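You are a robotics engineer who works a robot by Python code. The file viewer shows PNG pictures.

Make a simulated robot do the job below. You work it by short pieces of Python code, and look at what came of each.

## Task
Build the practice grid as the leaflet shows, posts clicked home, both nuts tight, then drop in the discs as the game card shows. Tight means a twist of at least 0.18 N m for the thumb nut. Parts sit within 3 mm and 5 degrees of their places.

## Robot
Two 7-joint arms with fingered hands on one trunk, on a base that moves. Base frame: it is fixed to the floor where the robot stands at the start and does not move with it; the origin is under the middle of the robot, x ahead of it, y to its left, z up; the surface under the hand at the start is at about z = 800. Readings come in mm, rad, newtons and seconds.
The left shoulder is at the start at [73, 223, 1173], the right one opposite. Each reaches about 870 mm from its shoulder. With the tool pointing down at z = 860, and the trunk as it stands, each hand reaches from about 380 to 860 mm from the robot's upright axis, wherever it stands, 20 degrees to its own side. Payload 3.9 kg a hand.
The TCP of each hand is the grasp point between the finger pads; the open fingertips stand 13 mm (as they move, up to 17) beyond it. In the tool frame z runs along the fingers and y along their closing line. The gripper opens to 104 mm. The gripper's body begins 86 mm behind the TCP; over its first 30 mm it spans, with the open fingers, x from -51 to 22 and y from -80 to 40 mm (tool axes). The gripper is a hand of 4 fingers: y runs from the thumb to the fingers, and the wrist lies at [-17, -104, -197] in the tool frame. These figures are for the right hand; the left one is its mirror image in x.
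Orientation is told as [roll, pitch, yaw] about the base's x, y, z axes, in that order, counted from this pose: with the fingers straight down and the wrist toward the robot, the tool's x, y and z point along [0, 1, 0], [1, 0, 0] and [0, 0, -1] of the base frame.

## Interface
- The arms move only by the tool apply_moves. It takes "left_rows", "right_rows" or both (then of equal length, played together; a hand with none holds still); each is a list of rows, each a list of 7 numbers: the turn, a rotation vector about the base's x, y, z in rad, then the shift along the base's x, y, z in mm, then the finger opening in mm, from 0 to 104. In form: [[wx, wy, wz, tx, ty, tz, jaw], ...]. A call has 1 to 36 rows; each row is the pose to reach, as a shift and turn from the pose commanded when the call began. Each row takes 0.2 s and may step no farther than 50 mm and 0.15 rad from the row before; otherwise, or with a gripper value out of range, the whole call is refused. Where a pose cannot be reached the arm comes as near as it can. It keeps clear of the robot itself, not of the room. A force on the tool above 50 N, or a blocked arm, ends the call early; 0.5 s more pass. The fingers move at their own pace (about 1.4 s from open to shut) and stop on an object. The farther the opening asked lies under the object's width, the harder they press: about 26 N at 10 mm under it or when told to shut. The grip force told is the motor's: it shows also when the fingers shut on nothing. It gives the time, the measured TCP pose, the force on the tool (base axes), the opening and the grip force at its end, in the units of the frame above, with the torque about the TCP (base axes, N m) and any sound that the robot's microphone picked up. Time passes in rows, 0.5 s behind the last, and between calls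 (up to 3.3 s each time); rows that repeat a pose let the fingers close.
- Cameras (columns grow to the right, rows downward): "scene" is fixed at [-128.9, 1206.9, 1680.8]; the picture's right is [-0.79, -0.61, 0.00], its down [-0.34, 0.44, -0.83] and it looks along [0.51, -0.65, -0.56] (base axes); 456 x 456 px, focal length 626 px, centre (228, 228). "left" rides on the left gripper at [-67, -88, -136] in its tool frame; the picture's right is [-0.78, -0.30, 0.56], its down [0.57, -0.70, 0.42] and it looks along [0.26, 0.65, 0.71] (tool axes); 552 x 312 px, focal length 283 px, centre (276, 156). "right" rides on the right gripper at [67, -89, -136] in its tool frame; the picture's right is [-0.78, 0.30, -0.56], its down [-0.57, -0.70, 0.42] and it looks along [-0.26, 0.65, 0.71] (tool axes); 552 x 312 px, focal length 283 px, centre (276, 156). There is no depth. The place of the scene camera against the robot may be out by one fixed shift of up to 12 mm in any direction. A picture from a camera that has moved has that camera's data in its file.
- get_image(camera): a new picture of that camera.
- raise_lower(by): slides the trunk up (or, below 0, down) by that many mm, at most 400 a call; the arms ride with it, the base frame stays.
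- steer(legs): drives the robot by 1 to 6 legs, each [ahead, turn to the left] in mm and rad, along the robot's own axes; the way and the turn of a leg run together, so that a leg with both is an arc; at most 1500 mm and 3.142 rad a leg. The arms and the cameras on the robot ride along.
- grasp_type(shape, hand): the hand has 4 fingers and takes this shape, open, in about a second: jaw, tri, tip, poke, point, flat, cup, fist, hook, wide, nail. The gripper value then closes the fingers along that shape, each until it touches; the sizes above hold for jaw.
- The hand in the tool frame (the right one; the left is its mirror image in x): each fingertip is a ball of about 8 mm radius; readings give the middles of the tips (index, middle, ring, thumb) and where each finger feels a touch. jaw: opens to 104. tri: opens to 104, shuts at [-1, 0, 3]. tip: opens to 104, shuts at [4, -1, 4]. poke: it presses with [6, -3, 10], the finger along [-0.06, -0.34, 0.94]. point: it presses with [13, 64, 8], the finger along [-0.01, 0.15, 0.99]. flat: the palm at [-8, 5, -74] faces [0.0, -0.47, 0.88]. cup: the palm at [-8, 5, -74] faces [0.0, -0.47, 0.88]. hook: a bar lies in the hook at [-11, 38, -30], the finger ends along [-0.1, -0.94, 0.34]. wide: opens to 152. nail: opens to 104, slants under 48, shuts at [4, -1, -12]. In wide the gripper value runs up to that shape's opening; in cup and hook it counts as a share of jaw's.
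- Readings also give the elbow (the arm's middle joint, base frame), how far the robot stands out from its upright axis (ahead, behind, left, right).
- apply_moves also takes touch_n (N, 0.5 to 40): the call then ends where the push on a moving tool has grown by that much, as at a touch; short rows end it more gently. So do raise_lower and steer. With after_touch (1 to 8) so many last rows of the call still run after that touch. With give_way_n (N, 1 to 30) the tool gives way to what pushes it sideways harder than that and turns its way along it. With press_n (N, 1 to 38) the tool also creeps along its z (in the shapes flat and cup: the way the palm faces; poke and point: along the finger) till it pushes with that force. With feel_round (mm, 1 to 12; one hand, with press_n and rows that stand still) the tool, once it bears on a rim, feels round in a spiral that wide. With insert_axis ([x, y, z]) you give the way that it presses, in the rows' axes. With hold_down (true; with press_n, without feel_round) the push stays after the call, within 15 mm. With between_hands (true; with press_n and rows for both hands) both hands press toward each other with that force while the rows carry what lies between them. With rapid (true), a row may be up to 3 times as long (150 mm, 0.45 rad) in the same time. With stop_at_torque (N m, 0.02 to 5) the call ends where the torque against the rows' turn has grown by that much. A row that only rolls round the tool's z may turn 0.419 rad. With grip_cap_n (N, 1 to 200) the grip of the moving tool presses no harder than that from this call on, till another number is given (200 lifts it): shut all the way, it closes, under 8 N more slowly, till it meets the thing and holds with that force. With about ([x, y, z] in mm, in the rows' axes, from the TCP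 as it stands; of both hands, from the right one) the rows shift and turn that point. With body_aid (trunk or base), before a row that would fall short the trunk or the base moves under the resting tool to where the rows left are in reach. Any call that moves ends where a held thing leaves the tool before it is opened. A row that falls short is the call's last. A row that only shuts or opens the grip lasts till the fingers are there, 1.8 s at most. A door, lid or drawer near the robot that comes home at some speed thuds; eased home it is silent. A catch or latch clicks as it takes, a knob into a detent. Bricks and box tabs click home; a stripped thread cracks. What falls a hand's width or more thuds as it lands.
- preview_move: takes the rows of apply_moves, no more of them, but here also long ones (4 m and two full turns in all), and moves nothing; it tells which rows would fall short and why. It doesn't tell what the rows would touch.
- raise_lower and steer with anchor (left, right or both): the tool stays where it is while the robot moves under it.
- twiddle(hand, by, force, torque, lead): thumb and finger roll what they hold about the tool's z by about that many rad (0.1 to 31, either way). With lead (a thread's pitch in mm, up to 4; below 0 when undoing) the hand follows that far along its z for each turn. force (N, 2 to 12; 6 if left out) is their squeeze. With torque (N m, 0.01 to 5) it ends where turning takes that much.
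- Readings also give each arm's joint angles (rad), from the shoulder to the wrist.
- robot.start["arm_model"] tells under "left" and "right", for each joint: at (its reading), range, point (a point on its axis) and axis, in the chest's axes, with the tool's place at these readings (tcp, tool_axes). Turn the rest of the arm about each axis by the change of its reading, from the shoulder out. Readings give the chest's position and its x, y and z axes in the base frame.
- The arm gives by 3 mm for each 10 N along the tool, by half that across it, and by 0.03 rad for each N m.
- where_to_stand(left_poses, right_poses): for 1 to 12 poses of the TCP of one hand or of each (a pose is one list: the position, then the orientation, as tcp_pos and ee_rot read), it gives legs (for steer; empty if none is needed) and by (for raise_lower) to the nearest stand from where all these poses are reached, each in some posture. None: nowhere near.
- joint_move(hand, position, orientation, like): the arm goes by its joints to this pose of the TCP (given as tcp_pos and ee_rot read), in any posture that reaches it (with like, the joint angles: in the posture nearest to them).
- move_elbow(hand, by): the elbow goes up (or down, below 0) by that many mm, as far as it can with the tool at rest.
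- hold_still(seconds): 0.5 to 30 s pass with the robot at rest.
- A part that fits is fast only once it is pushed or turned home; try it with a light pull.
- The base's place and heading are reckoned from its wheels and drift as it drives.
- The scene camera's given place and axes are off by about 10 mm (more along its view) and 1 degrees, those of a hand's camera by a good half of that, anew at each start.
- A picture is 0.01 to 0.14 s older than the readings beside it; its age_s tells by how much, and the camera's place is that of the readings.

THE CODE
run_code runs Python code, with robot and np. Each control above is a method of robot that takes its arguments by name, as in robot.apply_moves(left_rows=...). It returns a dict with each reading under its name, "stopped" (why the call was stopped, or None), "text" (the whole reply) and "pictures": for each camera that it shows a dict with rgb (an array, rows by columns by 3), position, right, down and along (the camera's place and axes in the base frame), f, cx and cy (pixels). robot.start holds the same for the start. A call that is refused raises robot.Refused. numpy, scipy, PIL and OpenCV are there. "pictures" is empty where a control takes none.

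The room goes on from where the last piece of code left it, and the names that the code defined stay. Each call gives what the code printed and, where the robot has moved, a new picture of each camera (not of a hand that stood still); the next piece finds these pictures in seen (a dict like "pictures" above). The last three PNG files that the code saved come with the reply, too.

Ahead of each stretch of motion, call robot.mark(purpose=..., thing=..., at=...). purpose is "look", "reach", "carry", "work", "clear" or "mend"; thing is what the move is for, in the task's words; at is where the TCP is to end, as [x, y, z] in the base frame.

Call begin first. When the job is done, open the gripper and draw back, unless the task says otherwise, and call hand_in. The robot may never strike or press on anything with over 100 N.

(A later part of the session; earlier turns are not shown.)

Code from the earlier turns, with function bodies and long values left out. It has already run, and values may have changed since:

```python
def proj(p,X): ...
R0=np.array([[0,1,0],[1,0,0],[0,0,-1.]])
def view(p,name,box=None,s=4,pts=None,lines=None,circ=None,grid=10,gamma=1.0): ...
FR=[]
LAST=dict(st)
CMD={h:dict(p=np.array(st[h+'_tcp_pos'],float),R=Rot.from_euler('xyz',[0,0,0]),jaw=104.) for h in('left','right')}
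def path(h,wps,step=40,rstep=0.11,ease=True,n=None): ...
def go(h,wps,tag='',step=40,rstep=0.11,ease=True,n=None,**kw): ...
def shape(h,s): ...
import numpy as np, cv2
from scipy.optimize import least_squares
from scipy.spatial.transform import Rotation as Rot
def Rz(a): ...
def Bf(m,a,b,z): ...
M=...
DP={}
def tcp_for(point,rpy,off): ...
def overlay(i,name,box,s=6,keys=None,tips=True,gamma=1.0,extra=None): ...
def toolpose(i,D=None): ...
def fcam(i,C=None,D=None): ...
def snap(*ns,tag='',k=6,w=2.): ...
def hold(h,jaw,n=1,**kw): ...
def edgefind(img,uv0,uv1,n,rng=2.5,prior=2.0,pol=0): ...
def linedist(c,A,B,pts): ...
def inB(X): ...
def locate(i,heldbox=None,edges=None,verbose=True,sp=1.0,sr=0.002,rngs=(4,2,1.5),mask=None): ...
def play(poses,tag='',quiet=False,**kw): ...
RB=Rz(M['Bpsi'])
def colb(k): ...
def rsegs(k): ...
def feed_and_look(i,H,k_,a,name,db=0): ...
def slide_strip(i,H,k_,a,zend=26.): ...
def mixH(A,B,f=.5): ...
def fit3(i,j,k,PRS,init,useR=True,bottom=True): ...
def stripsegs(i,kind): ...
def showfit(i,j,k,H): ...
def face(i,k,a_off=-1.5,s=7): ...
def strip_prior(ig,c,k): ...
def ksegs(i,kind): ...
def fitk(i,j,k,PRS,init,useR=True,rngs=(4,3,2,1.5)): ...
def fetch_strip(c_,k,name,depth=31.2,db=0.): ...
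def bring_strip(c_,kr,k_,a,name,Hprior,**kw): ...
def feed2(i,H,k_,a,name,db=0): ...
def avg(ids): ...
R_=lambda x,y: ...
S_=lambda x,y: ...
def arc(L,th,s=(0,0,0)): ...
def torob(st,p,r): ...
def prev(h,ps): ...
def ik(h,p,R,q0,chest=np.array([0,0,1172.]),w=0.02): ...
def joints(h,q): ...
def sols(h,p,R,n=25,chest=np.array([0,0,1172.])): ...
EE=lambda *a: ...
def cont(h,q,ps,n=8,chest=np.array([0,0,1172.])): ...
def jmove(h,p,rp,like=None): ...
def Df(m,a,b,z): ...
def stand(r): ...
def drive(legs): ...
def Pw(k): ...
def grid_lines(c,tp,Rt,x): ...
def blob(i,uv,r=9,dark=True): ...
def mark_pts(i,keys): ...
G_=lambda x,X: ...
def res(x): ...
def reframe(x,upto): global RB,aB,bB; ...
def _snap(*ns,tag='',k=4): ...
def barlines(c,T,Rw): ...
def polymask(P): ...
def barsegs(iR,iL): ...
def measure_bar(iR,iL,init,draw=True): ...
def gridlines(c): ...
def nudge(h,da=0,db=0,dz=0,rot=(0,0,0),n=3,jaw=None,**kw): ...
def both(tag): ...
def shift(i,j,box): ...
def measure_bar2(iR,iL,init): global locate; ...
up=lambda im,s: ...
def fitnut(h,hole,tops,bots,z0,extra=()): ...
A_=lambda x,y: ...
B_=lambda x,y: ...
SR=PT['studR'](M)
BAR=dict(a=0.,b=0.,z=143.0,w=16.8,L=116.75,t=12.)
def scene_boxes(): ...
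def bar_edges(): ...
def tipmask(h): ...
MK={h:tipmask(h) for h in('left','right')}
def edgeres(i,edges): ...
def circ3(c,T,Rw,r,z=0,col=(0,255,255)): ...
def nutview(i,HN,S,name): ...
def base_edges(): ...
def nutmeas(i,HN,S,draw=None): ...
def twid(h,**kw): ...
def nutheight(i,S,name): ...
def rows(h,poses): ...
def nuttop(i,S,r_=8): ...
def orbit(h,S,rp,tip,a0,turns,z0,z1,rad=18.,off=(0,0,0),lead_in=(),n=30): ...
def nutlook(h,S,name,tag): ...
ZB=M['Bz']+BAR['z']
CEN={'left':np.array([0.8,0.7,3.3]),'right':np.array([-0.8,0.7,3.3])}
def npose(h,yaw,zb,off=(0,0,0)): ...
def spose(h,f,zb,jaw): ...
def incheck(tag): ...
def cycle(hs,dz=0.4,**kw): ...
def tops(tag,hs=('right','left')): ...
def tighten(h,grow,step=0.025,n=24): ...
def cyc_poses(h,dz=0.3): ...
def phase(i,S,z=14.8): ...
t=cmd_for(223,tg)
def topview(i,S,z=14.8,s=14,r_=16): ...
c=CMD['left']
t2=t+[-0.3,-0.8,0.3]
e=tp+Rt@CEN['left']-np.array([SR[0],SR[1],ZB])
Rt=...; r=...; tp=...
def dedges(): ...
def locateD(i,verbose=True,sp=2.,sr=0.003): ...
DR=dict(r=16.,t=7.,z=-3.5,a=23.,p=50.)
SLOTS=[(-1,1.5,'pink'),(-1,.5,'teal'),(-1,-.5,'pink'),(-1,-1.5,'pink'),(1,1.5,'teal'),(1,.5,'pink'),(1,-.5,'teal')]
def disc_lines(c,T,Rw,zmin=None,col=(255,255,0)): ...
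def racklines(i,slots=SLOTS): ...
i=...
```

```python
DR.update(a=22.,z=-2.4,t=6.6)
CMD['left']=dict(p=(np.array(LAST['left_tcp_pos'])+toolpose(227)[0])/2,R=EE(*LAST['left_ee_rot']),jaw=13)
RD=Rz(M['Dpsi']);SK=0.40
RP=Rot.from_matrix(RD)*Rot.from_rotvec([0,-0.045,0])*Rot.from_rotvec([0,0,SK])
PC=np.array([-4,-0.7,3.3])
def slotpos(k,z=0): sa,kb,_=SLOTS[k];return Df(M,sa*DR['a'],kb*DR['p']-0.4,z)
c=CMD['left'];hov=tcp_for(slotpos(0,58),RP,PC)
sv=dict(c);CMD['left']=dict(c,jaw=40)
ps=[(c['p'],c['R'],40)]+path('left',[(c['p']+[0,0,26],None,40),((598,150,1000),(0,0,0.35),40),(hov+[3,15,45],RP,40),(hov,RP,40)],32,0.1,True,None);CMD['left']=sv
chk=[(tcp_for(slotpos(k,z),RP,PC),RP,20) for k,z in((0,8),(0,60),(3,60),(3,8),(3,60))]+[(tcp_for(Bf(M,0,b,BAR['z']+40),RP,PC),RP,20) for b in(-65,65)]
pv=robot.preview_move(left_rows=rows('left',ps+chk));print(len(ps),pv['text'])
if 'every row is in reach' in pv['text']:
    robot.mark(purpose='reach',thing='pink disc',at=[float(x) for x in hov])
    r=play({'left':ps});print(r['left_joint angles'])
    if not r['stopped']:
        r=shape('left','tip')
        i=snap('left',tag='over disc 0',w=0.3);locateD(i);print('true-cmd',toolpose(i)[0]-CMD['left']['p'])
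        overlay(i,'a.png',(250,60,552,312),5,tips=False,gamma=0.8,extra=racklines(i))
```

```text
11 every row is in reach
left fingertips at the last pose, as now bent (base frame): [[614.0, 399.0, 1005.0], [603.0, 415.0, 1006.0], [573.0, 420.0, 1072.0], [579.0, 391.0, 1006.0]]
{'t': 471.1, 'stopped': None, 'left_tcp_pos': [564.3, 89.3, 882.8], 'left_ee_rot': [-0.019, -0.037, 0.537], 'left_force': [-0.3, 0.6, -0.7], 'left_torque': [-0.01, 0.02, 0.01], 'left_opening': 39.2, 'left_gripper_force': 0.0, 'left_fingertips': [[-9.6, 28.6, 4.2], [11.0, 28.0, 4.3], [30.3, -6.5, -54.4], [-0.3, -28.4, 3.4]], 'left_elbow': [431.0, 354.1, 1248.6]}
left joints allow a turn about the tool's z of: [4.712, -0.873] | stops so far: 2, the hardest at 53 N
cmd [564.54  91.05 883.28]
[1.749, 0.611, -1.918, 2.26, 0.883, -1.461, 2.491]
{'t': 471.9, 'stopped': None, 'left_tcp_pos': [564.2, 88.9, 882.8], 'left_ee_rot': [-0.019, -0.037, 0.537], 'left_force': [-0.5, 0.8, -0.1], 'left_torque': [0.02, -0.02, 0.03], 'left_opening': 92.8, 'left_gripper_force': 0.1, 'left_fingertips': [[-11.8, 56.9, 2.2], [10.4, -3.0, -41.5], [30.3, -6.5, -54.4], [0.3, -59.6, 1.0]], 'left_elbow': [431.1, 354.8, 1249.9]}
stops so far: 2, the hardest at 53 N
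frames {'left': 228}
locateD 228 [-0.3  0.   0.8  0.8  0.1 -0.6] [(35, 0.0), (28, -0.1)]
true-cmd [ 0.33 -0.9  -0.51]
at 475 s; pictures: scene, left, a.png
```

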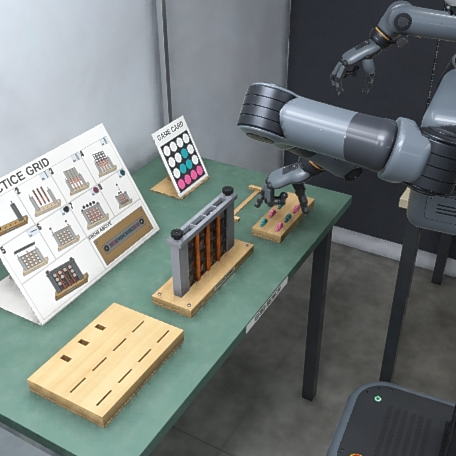

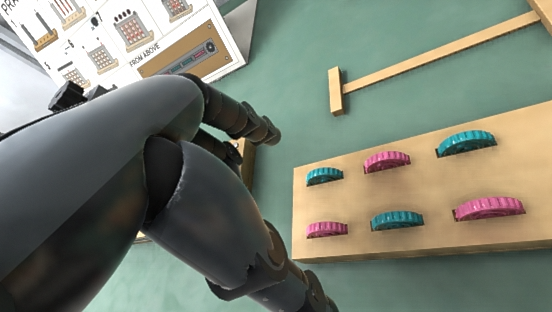

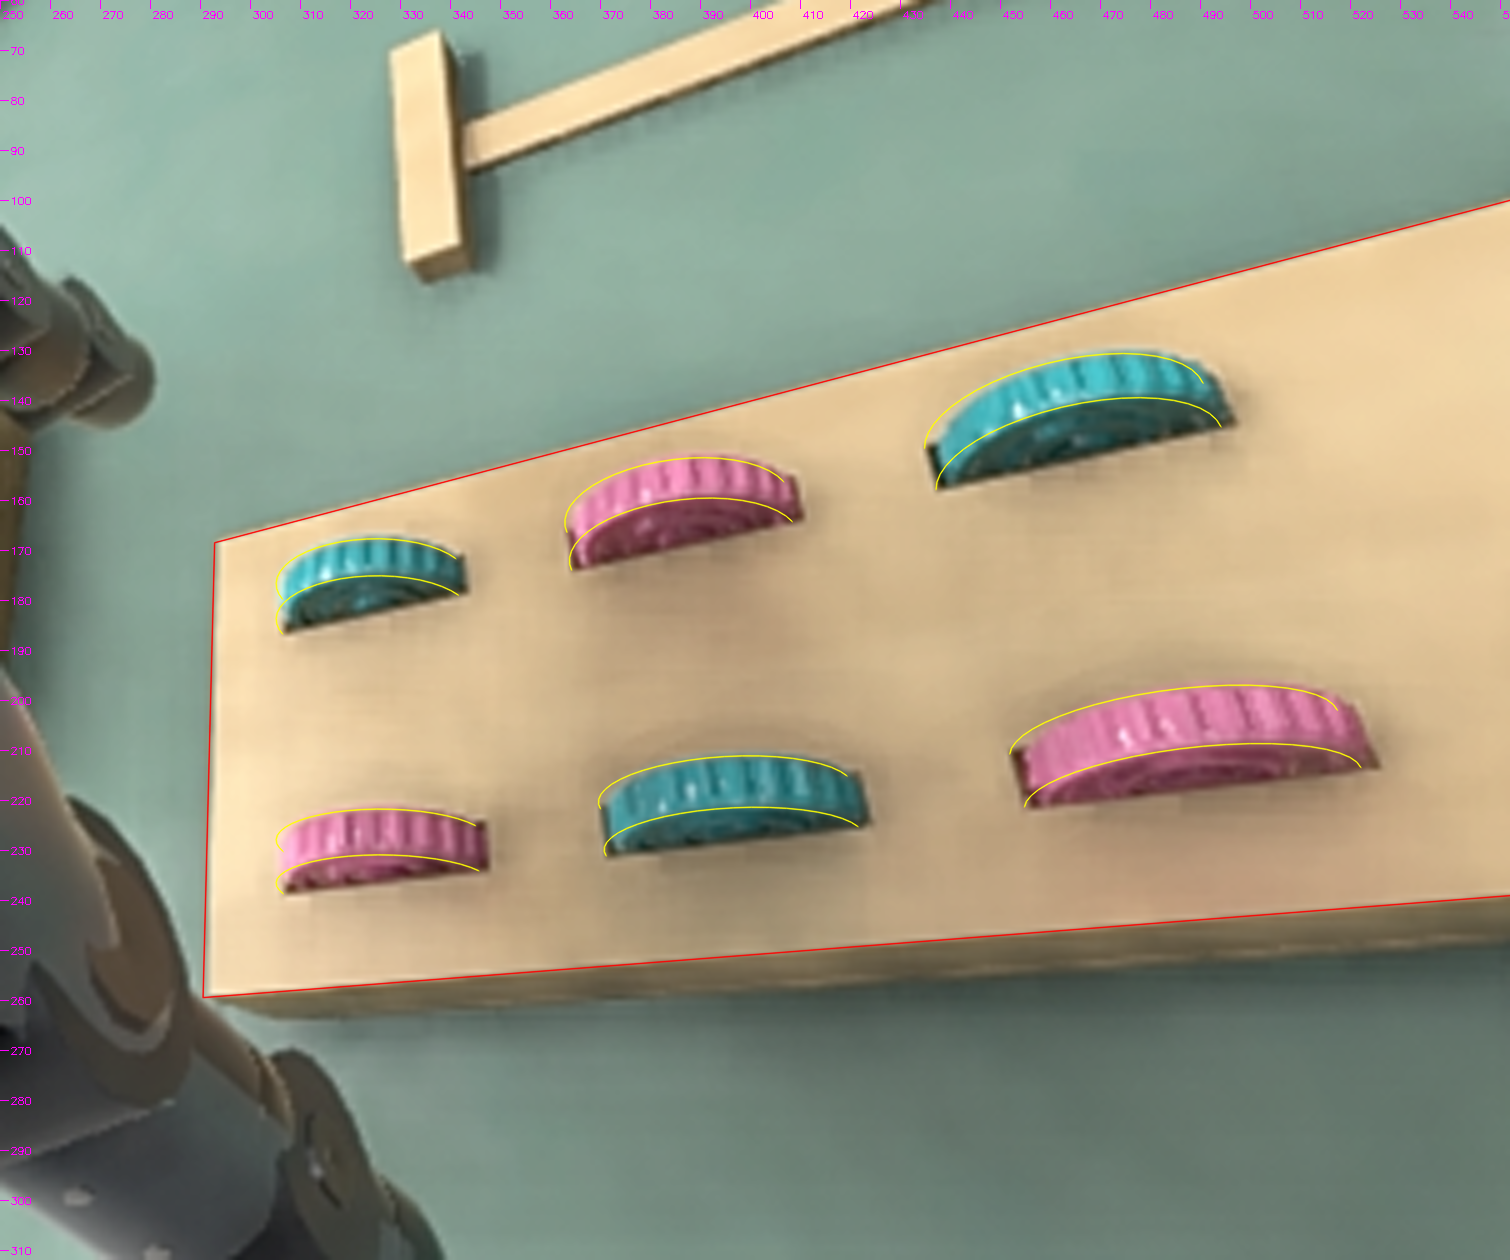

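```python
import inspect
i=snap('left',tag='disc0 hover')
locateD(i)
print(toolpose(i)[0]-CMD['left']['p'])
overlay(i,'a.png',(0,0,552,312),2,extra=racklines(i))
j=snap('scene')
view(FR[j]['p'],'b.png',(0,0,456,456),2)
print(DR, BAR, ZB)
print(LAST['left_fingertips'])
print(tcp_for(slotpos(0,8.2),RP,PC))
```

```text
frames {'left': 229}
locateD 229 [-0.4  0.   0.8  0.5  0.1 -0.5] [(35, 0.0), (28, -0.0)]
[ 0.26 -0.51 -0.52]
frames {'scene': 230}
{'r': 16.0, 't': 6.6, 'z': -2.4, 'a': 22.0, 'p': 50.0} {'a': -0.3, 'b': 0.0, 'z': 142.6, 'w': 17.1, 'L': 116.75, 't': 12.0} 964.8427679755623
[[-11.8, 56.9, 2.2], [10.4, -3.0, -41.5], [30.3, -6.5, -54.4], [0.3, -59.6, 1.0]]
[564.54  91.05 833.48]
at 483 s; pictures: a.png, b.png
```

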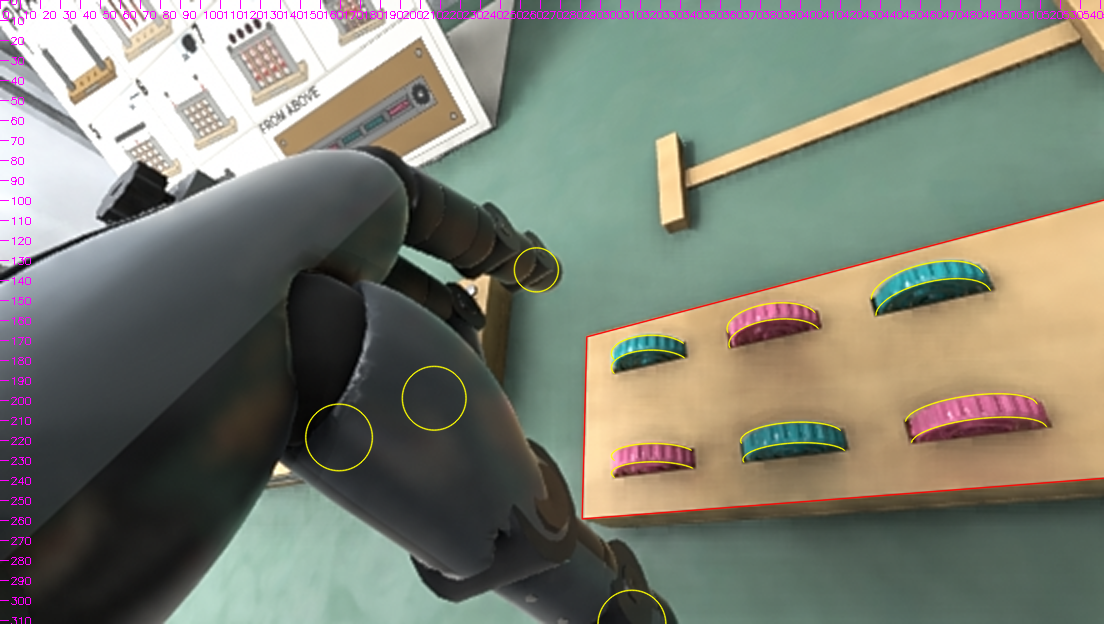

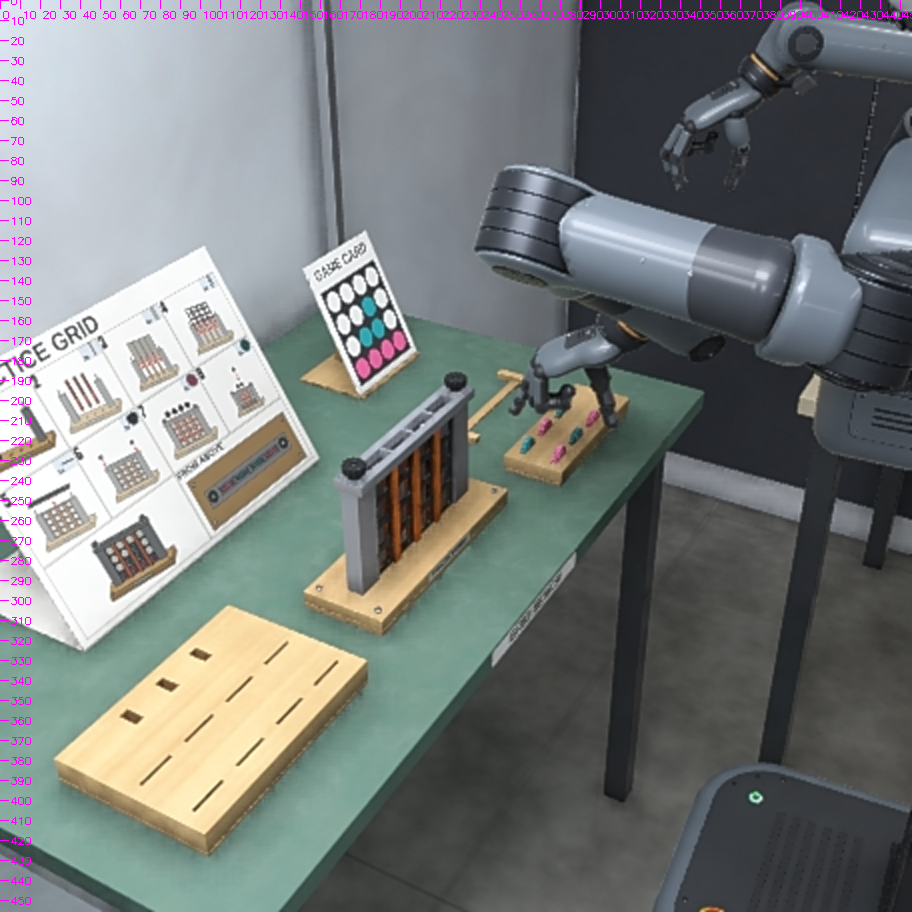

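```python
ERR=toolpose(i)[0]-CMD['left']['p']
pg=tcp_for(slotpos(0,9.0),RP,PC)-ERR+RB@np.array([0,-0.4,0])
robot.mark(purpose='reach',thing='first pink disc',at=[float(x) for x in pg])
c=CMD['left']
r=go('left',[(pg+[0,0,30],RP,45),(pg+[0,0,6],RP,24)],n=8,touch_n=3,grip_cap_n=7)
i=snap('left',tag='disc0 near')
locateD(i)
print(toolpose(i)[0]-CMD['left']['p'])
overlay(i,'a.png',(200,100,420,300),5,extra=racklines(i))
tp,Rt=toolpose(i);X=np.array(r['left_fingertips'])@Rt.T+tp
print(np.round((X[[0,3]]-slotpos(0,0))@Rz(M['Dpsi']),1))
```

```text
{'t': 485.6, 'stopped': None, 'left_tcp_pos': [566.3, 90.1, 842.2], 'left_ee_rot': [-0.019, -0.037, 0.537], 'left_force': [0.5, -1.1, -0.1], 'left_torque': [0.0, -0.03, 0.0], 'left_opening': 25.3, 'left_gripper_force': 0.0, 'left_fingertips': [[-8.0, 19.5, 4.4], [10.7, -4.1, -46.0], [30.3, -6.5, -54.4], [0.0, -22.1, 3.2]], 'left_elbow': [440.9, 345.9, 1227.9]}
left joints allow a turn about the tool's z of: [5.934, -0.873] | stops so far: 2, the hardest at 53 N
cmd [564.34  91.16 840.8 ]
frames {'left': 231}
locateD 231 [-0.5 -0.2  0.6  1.2  0.1  0.7] [(32, -0.0), (21, 0.0)]
[2.01 0.21 1.73]
[[ 22.    4.3  17. ]
 [-19.4  -4.6  16.4]]
at 486 s; pictures: scene, left, a.png
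```

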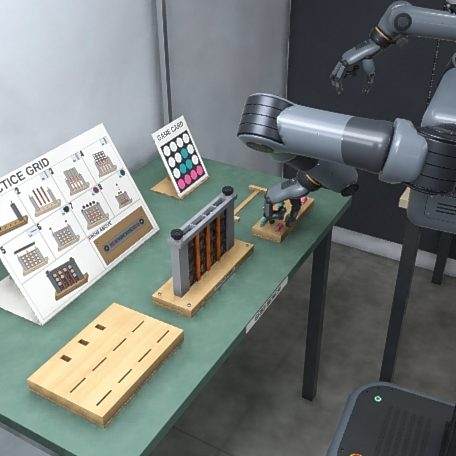

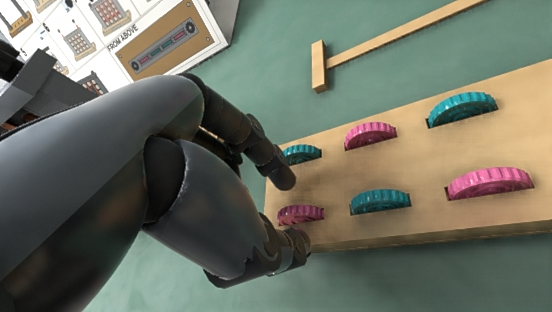

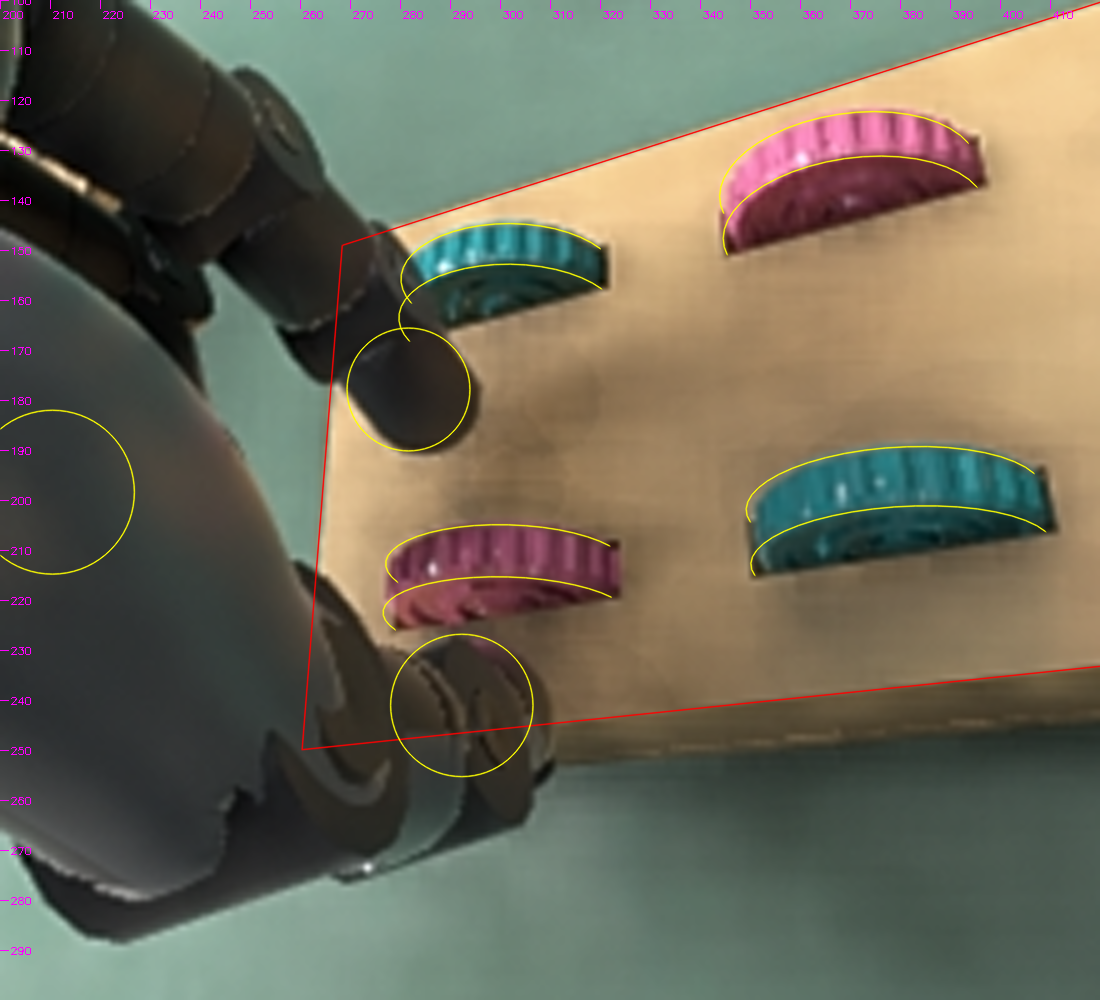

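```python
r=nudge('left',da=-1.2,db=-0.3,dz=-7.7,n=3,jaw=20,touch_n=2)
r=hold('left',0,n=1,grip_cap_n=7)
i=snap('left',tag='disc0 grip')
locateD(i)
print(toolpose(i)[0]-CMD['left']['p'])
overlay(i,'a.png',(200,100,420,300),5,extra=racklines(i))
tp,Rt=toolpose(i);X=np.array(r['left_fingertips'])@Rt.T+tp
print(np.round((X[[0,3]]-slotpos(0,0))@Rz(M['Dpsi']),1))
```

```text
{'t': 487.0, 'stopped': "stopped in row 3 (left hand): the force on the tool changed by as much as was asked; the commanded pose now lies on the row's line, as far along as the tool got", 'left_tcp_pos': [563.6, 89.9, 834.7], 'left_ee_rot': [-0.019, -0.037, 0.537], 'left_force': [-0.3, -0.3, 0.5], 'left_torque': [0.03, -0.03, 0.0], 'left_opening': 21.1, 'left_gripper_force': 0.1, 'left_fingertips': [[-7.7, 17.7, 3.8], [10.7, -4.1, -46.0], [30.3, -6.5, -54.4], [0.3, -18.6, 2.4]], 'left_touch': [[-13.4, 17.8, 12.8], None, None, None], 'left_elbow': [437.5, 339.4, 1222.8]}
left joints allow a turn about the tool's z of: [6.109, -0.873] | stops so far: 2, the hardest at 53 N | stopped in row 3 (left hand): the force on the tool changed by as much as was asked; the commanded pose now lies on the row's line, as far along as the tool got
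cmd [563.43  90.79 834.67]
{'t': 488.1, 'stopped': None, 'left_tcp_pos': [564.6, 89.9, 835.6], 'left_ee_rot': [-0.021, -0.039, 0.537], 'left_force': [3.2, -0.4, 3.3], 'left_mean force': [0.68, 0.02, 1.08], 'left_torque': [-0.03, -0.05, 0.01], 'left_opening': 7.2, 'left_gripper_force': 7.1, 'left_fingertips': [[-7.4, 7.2, 5.0], [10.7, -4.1, -46.0], [30.3, -6.5, -54.4], [0.5, -16.7, 2.5]], 'left_touch': [[-8.0, 5.1, 9.5], None, None, [-3.6, -20.3, 13.2]], 'left_elbow': [437.5, 339.4, 1222.8]}
left joints allow a turn about the tool's z of: [6.109, -0.873] | stops so far: 2, the hardest at 53 N
cmd [563.43  90.79 834.67]
frames {'left': 232}
locateD 232 [-0.7 -0.1  1.   0.8  0.1  0.1] [(32, 0.0), (21, -0.0)]
[1.2  0.05 0.54]
[[  8.7  -0.3   8.6]
 [-16.4  -2.3  10. ]]
at 488 s; pictures: scene, left, a.png
```

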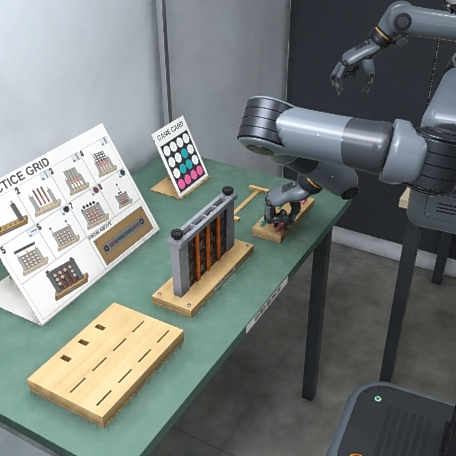

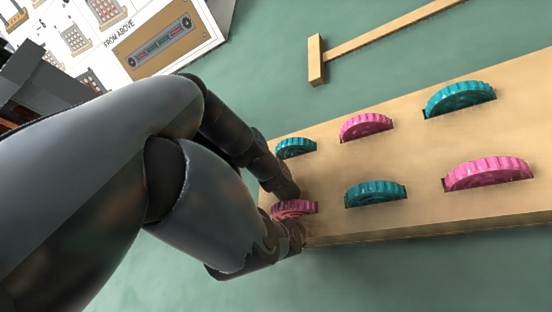

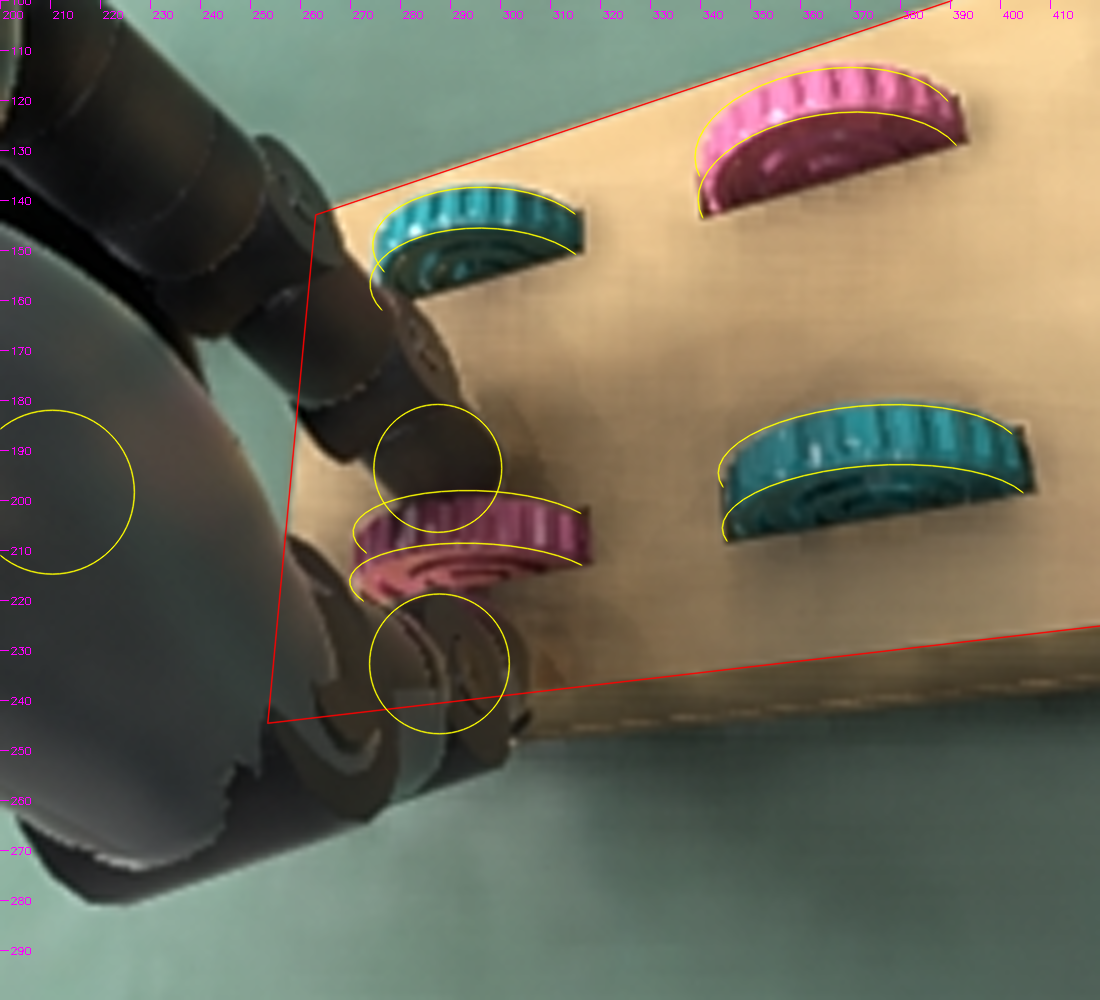

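```python
c=CMD['left']
p1=c['p']+np.array([0,0,1.8])
r=play({'left':[(p1,RP,0)]*3},grip_cap_n=7)
i=snap('left',tag='disc0 grip2')
locateD(i)
print(toolpose(i)[0]-CMD['left']['p'])
overlay(i,'a.png',(200,100,420,300),5,extra=racklines(i))
tp,Rt=toolpose(i);X=np.array(r['left_fingertips'])@Rt.T+tp
print(np.round((X[[0,3]]-slotpos(0,0))@Rz(M['Dpsi']),1))
print([np.round((np.array(t)@Rt.T+tp-slotpos(0,0))@Rz(M['Dpsi']),1) for t in r.get('left_touch',[]) if t is not None])
```

```text
{'t': 489.6, 'stopped': 'stopped in row 3 (left hand): the held thing left the tool; the commanded pose is now the measured one', 'left_tcp_pos': [564.4, 89.7, 835.6], 'left_ee_rot': [-0.019, -0.037, 0.537], 'left_force': [0.9, -0.4, -0.7], 'left_mean force': [1.33, -0.02, -1.49], 'left_torque': [0.02, 0.01, 0.0], 'left_opening': 6.6, 'left_gripper_force': 4.9, 'left_fingertips': [[-7.0, 7.1, 4.3], [11.4, -2.9, -53.2], [29.9, -5.9, -61.0], [1.0, -15.6, 2.8]], 'left_touch': [[-5.3, 1.8, 3.1], None, None, [-3.1, -20.5, 12.6]], 'left_elbow': [437.5, 339.4, 1222.8]}
left joints allow a turn about the tool's z of: [6.109, -0.873] | stops so far: 2, the hardest at 53 N | stopped in row 3 (left hand): the held thing left the tool; the commanded pose is now the measured one
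cmd [563.43  90.79 835.6 ]
frames {'left': 233}
locateD 233 [-0.5  0.2  0.9  1.   0.1 -0.8] [(32, 0.1), (19, -0.1)]
[ 1.5   0.15 -0.59]
[[  8.8   0.1   9.1]
 [-15.3  -1.4   9.5]]
[array([ 3.2, -0.4, 10.1]), array([-17.8,  -7.1,  -0.4])]
at 490 s; pictures: scene, a.png
```

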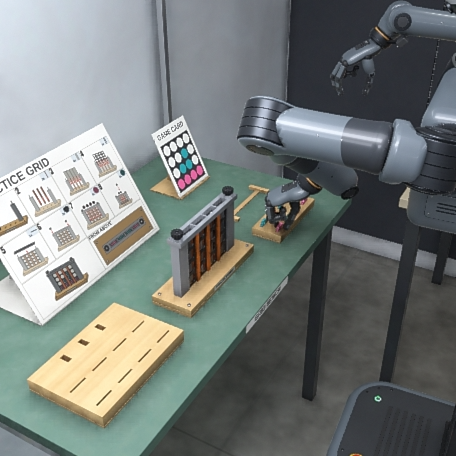

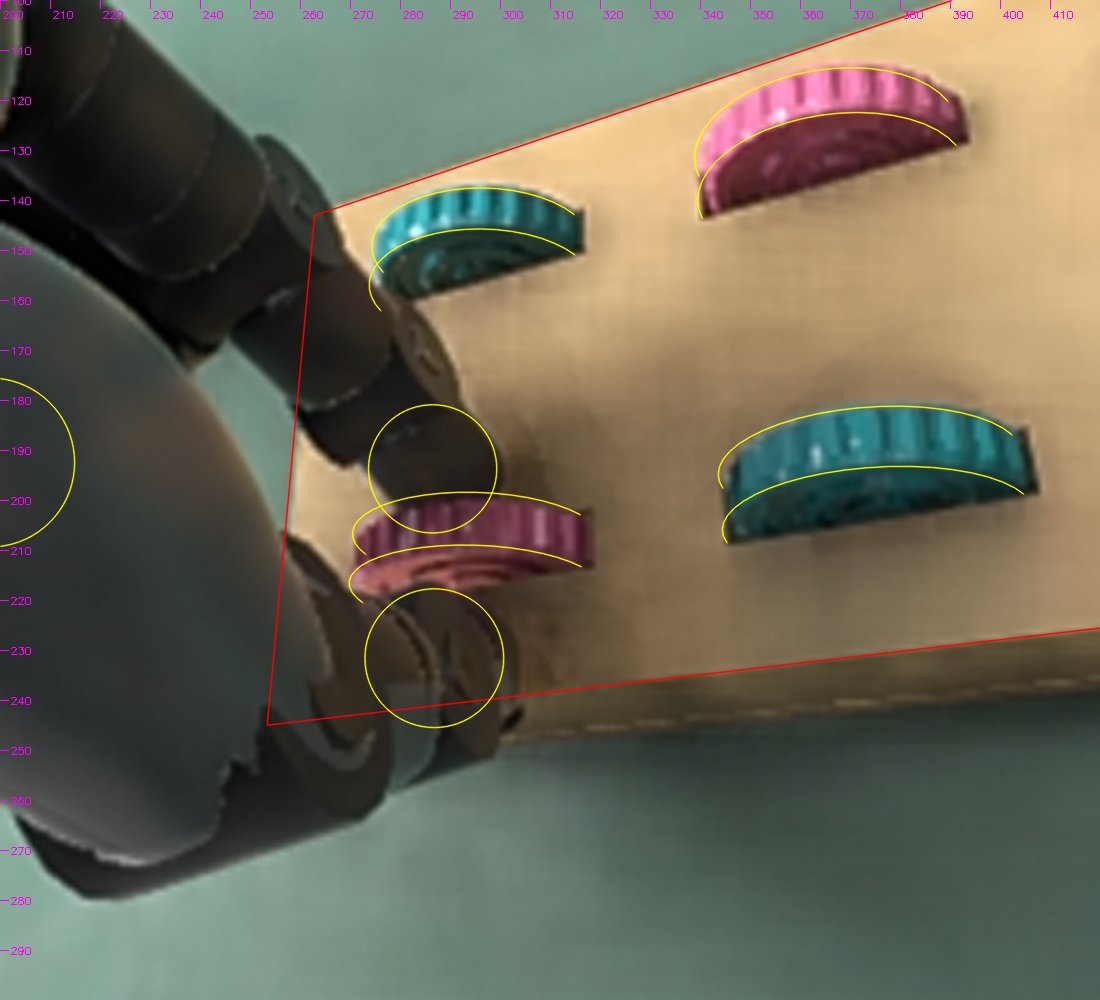

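```python
def rel(r,i,org,Rw):
    tp,Rt=toolpose(i);X=np.array(r['left_fingertips'])@Rt.T+tp
    print('tips',np.round((X[[0,3]]-org)@Rw,1).tolist(),'touch',[np.round((np.array(t)@Rt.T+tp-org)@Rw,1).tolist() for t in r.get('left_touch',[]) if t is not None])
c=CMD['left']
p1=c['p']+np.array([0,0,1.5])
r=play({'left':[(p1,RP,14),(p1,RP,14),(p1,RP,0)]},grip_cap_n=7)
i=snap('left',tag='disc0 grip3')
locateD(i)
print(toolpose(i)[0]-CMD['left']['p'])
overlay(i,'a.png',(200,100,420,300),5,extra=racklines(i))
rel(r,i,slotpos(0,0),Rz(M['Dpsi']))
```

```text
{'t': 491.1, 'stopped': None, 'left_tcp_pos': [565.7, 90.1, 835.1], 'left_ee_rot': [-0.019, -0.037, 0.537], 'left_force': [2.4, 0.7, 0.4], 'left_mean force': [1.48, 0.13, -0.23], 'left_torque': [0.01, 0.02, 0.01], 'left_opening': 4.1, 'left_gripper_force': 7.1, 'left_fingertips': [[-7.5, 4.5, 3.9], [10.8, -3.7, -55.1], [30.3, -5.9, -62.7], [1.0, -12.0, 2.2]], 'left_touch': [[-6.2, 0.1, 3.5], None, None, [-2.3, -4.9, 2.3]], 'left_elbow': [438.1, 344.2, 1224.7]}
left joints allow a turn about the tool's z of: [5.934, -0.873] | stops so far: 2, the hardest at 53 N
cmd [563.43  90.79 837.1 ]
frames {'left': 234}
locateD 234 [-0.6  0.1  0.7  1.9  0.2 -0.4] [(32, 0.1), (21, -0.0)]
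[ 2.66  0.18 -1.07]
tips [[7.7, -1.5, 10.4], [-10.9, -0.1, 11.3]] touch [[3.1, -2.0, 10.6], [-3.0, -0.4, 11.6]]
at 491 s; pictures: scene, a.png
```

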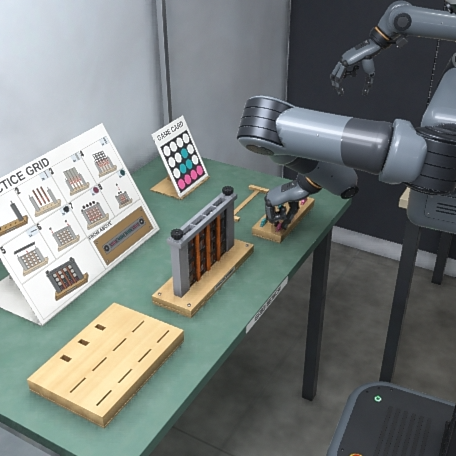

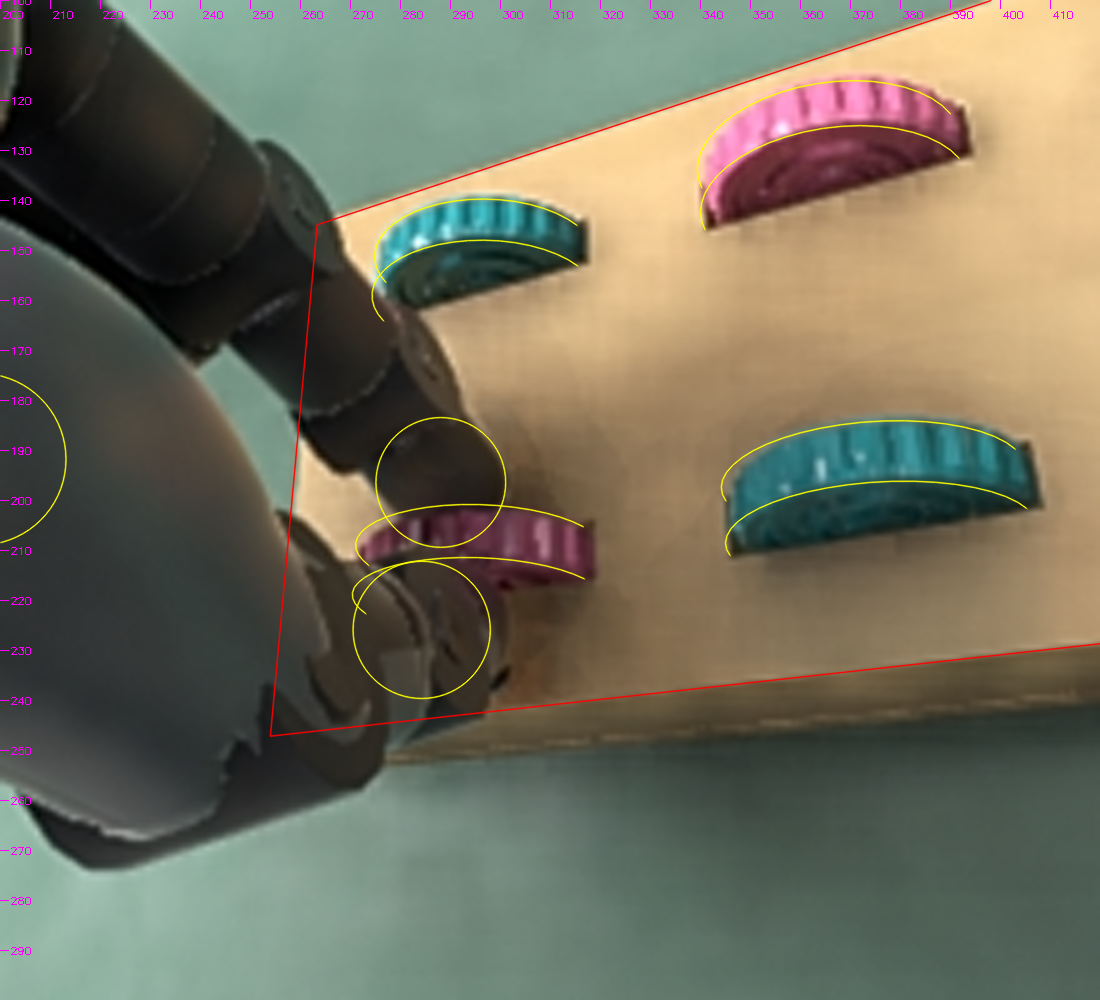

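```python
c=CMD['left'];PG0=c['p'].copy()
i_grip=i
robot.mark(purpose='carry',thing='first pink disc',at=[float(x) for x in tcp_for(Bf(M,-0.3,colb(1),BAR['z']+20),RP,PC)])
p1=c['p']+RB@np.array([1.2,0,0])
r=play({'left':[(p1+[0,0,dz],RP,0) for dz in (3,9,17,26,36)]})
i=snap('left',tag='disc0 lifted')
locateD(i)
print(toolpose(i)[0]-CMD['left']['p'])
# expected disc pose in the tool frame
tp0,Rt0=toolpose(i_grip);dT=Rt0.T@(slotpos(0,DR['z'])+RB@np.array([0,-0.6,0])-tp0);dR=Rt0.T@Rz(M['Dpsi']);print(dT)
tp,Rt=toolpose(i)
overlay(i,'a.png',(220,150,360,280),7,extra=disc_lines(fcam(i),tp+Rt@dT,Rt@dR),tips=False)
view(FR[i]['p'],'b.png',(220,150,360,280),7,gamma=0.7)
rel(r,i,tp+Rt@dT,Rt@dR)
```

```text
{'t': 492.5, 'stopped': None, 'left_tcp_pos': [565.1, 88.6, 872.2], 'left_ee_rot': [-0.019, -0.037, 0.537], 'left_force': [-0.7, -0.2, -0.4], 'left_torque': [-0.01, 0.01, 0.01], 'left_opening': 2.0, 'left_gripper_force': 2.8, 'left_fingertips': [[-7.5, 4.5, 3.9], [10.6, -3.8, -53.2], [30.0, -6.0, -60.8], [0.0, -13.5, 3.2]], 'left_touch': [[-4.5, 0.0, 3.7], None, None, [-3.1, -6.2, 2.6]], 'left_elbow': [432.5, 350.5, 1239.7]}
left joints allow a turn about the tool's z of: [5.061, -0.873] | stops so far: 2, the hardest at 53 N
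cmd [564.62  90.96 873.1 ]
frames {'left': 235}
locateD 235 [-0.5 -0.   0.9  1.2  0.1 -0.3] [(33, 0.1), (27, -0.0)]
[ 1.15 -0.3  -0.26]
[-3.44 -2.74 16.38]
tips [[7.7, -0.9, 12.8], [-11.8, -1.0, 12.7]] touch [[2.4, 0.1, 12.8], [-3.9, -1.0, 13.6]]
at 492 s; pictures: scene, left, a.png, b.png
```

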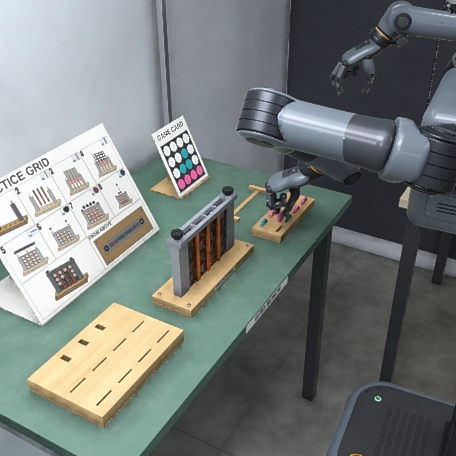

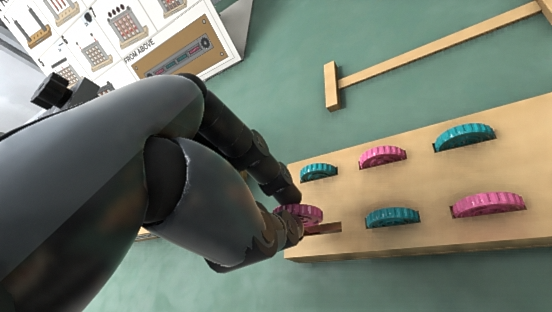

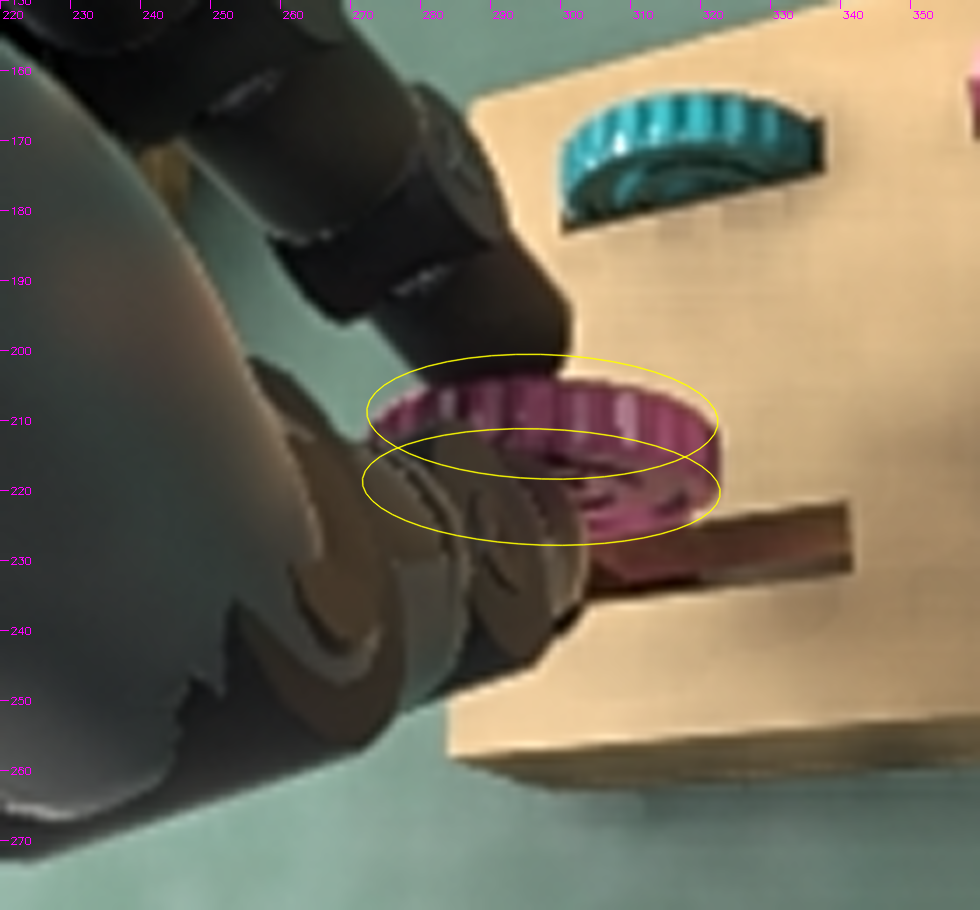

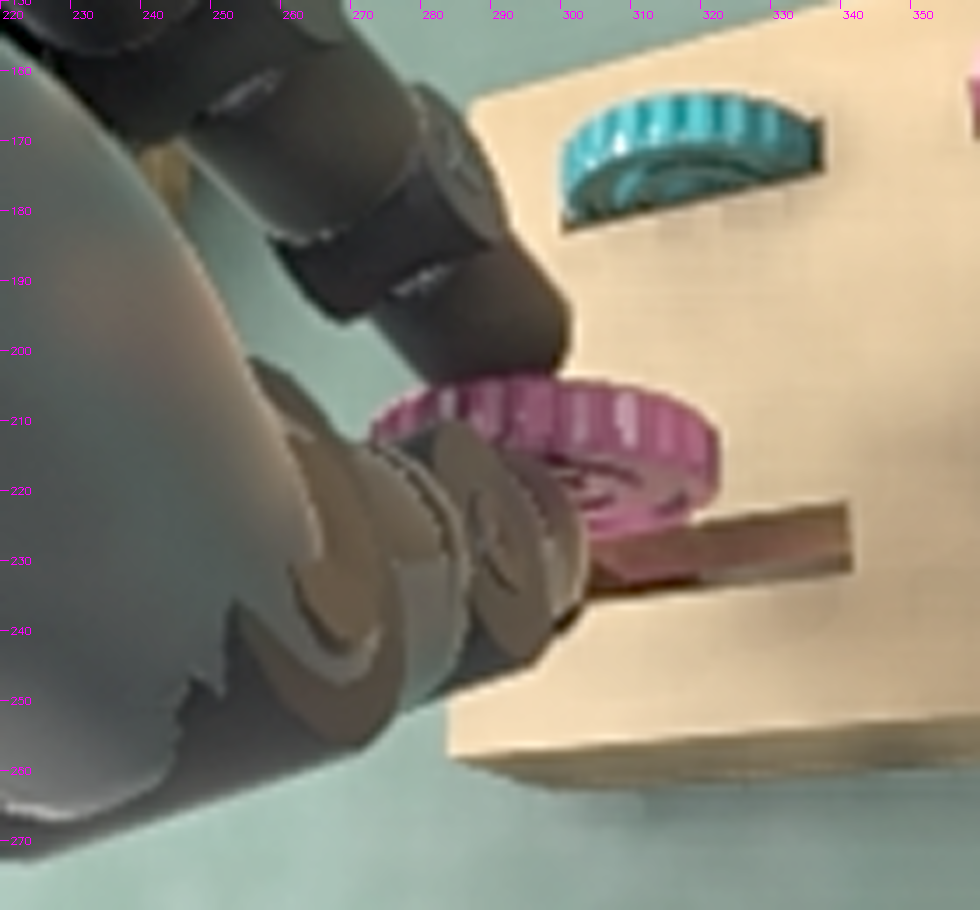

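```python
DT=dT+dR@np.array([-0.8,0,0]);DRT=dR.copy()
def over(k,h):  # TCP with the disc's bottom h above the bar top, over column k
    return tcp_for(Bf(M,BAR['a'],colb(k),BAR['z']+h+16),RP,DT)
from scipy.interpolate import CubicSpline
def smooth(h,pts,R,jaws=None,step=36,n=None,k=3):
    # rounded polyline through pts (corner cutting), eased
    P=np.array([CMD[h]['p']]+list(pts),float);J=np.array([CMD[h]['jaw']]+list(jaws if jaws is not None else [CMD[h]['jaw']]*len(pts)),float)
    Q=np.c_[P,J]
    for _ in range(k):
        N=[Q[0]]
        for a,b in zip(Q[:-1],Q[1:]): N+=[.75*a+.25*b,.25*a+.75*b]
        Q=np.array(N+[Q[-1]])
    S=np.r_[0,np.cumsum(np.linalg.norm(np.diff(Q[:,:3],axis=0),axis=1))]
    if n is None: n=int(np.ceil(S[-1]/step))+3
    v=np.ones(n);v[0]=.35;v[1]=.7;v[-1]=.25;v[-2]=.55;v[-3]=.85
    ss=np.cumsum(v)/v.sum()*S[-1]
    return [(np.array([np.interp(s,S,Q[:,d]) for d in range(3)]),R,float(np.clip(np.interp(s,S,Q[:,3]),0,104))) for s in ss]
pe=over(1,8);c=CMD['left']['p']
ps=smooth('left',[np.array([c[0]+3,c[1]+15,1005]),np.array([over(4,0)[0]-10,190,1042]),over(2,38),pe],RP,step=42)
for p,_,_ in ps: print(np.round(inB(p+RP.as_matrix()@R0@DT)-[0,0,BAR['z']+16],0),end=' ')
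print(len(ps))
```

```text
[ -74. -234. -111.] [ -73. -231.  -85.] [ -71. -227.  -49.] [ -66. -218.  -13.] [ -55. -198.   16.] [ -38. -169.   31.] [ -25. -135.   39.] [-17. -99.  42.] [-11. -62.  41.] [ -6. -26.  39.] [-2. 11. 34.] [-0. 41. 25.] [-0. 58. 13.] [-0. 65.  8.] 14
at 492 s; pictures: none, as the robot has not moved
```

```python
r=play({'left':ps})
def barlines(i):
    c=fcam(i);L=[];z=BAR['z'];a=BAR['a']
    def seg(A,B,col=(255,0,0)):
        A,B=Bf(M,*A),Bf(M,*B)
        if min((A-c['position'])@c['along'],(B-c['position'])@c['along'])>20: L.append((proj(c,A),proj(c,B),col))
    for s in(-1,1): seg((a+s*BAR['w'],-BAR['L'],z),(a+s*BAR['w'],BAR['L'],z))
    for k in range(1,5):
        b=colb(k)
        for s in(-1,1):
            seg((a+s*7.5,b-20,z),(a+s*7.5,b+20,z),(0,255,0));seg((a-7.5,b+s*20,z),(a+7.5,b+s*20,z),(0,255,0))
    return L
def lookcol(r,k,tag,name='a.png'):
    i=snap('left',tag=tag)
    tp,Rt=toolpose(i)
    locate(i,mask=MK['left'],sp=2,sr=0.004,heldbox=((DT,DRT),np.array([-4,-16,-16.]),np.array([4,16,16.])))
    tp,Rt=toolpose(i)
    print('disc centre rel. slot',np.round(inB(tp+Rt@DT)-[BAR['a'],colb(k),BAR['z']],1))
    overlay(i,name,(220,130,400,290),6,extra=disc_lines(fcam(i),tp+Rt@DT,Rt@DRT)+barlines(i),tips=False,gamma=0.8)
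    return i
i=lookcol(r,1,'disc0 over col1')
```

```text
{'t': 495.6, 'stopped': None, 'left_tcp_pos': [599.1, 400.6, 1006.2], 'left_ee_rot': [-0.02, -0.039, 0.536], 'left_force': [0.4, 0.7, 0.3], 'left_torque': [0.02, 0.02, -0.01], 'left_opening': 1.9, 'left_gripper_force': 3.2, 'left_fingertips': [[-7.0, 4.9, 4.9], [11.2, -3.2, -54.6], [29.8, -5.9, -61.7], [0.0, -11.3, 3.5]], 'left_touch': [[-5.8, -0.7, 3.6], None, None, [-2.5, -5.8, 3.0]], 'left_elbow': [191.5, 521.4, 1282.7]}
left joints allow a turn about the tool's z of: [4.189, -1.745] | stops so far: 2, the hardest at 53 N
cmd [ 596.37  399.18 1005.26]
frames {'left': 236}
locate 236 [-1.1  0.1  1.   0.3  0.6  1.1] true-cmd [1.2 1.9 1.9] [(10, 0.1), (13, -0.1), (13, 0.0), (7, -0.0), (7, -1.3), (8, 0.5), (8, 0.0), (8, 0.1), (11, 0.2), (10, 0.2), (13, -0.1), (13, 0.2), (12, 0.1)]
disc centre rel. slot [ 1.5  1.7 25.9]
at 496 s; pictures: scene, left, a.png
```

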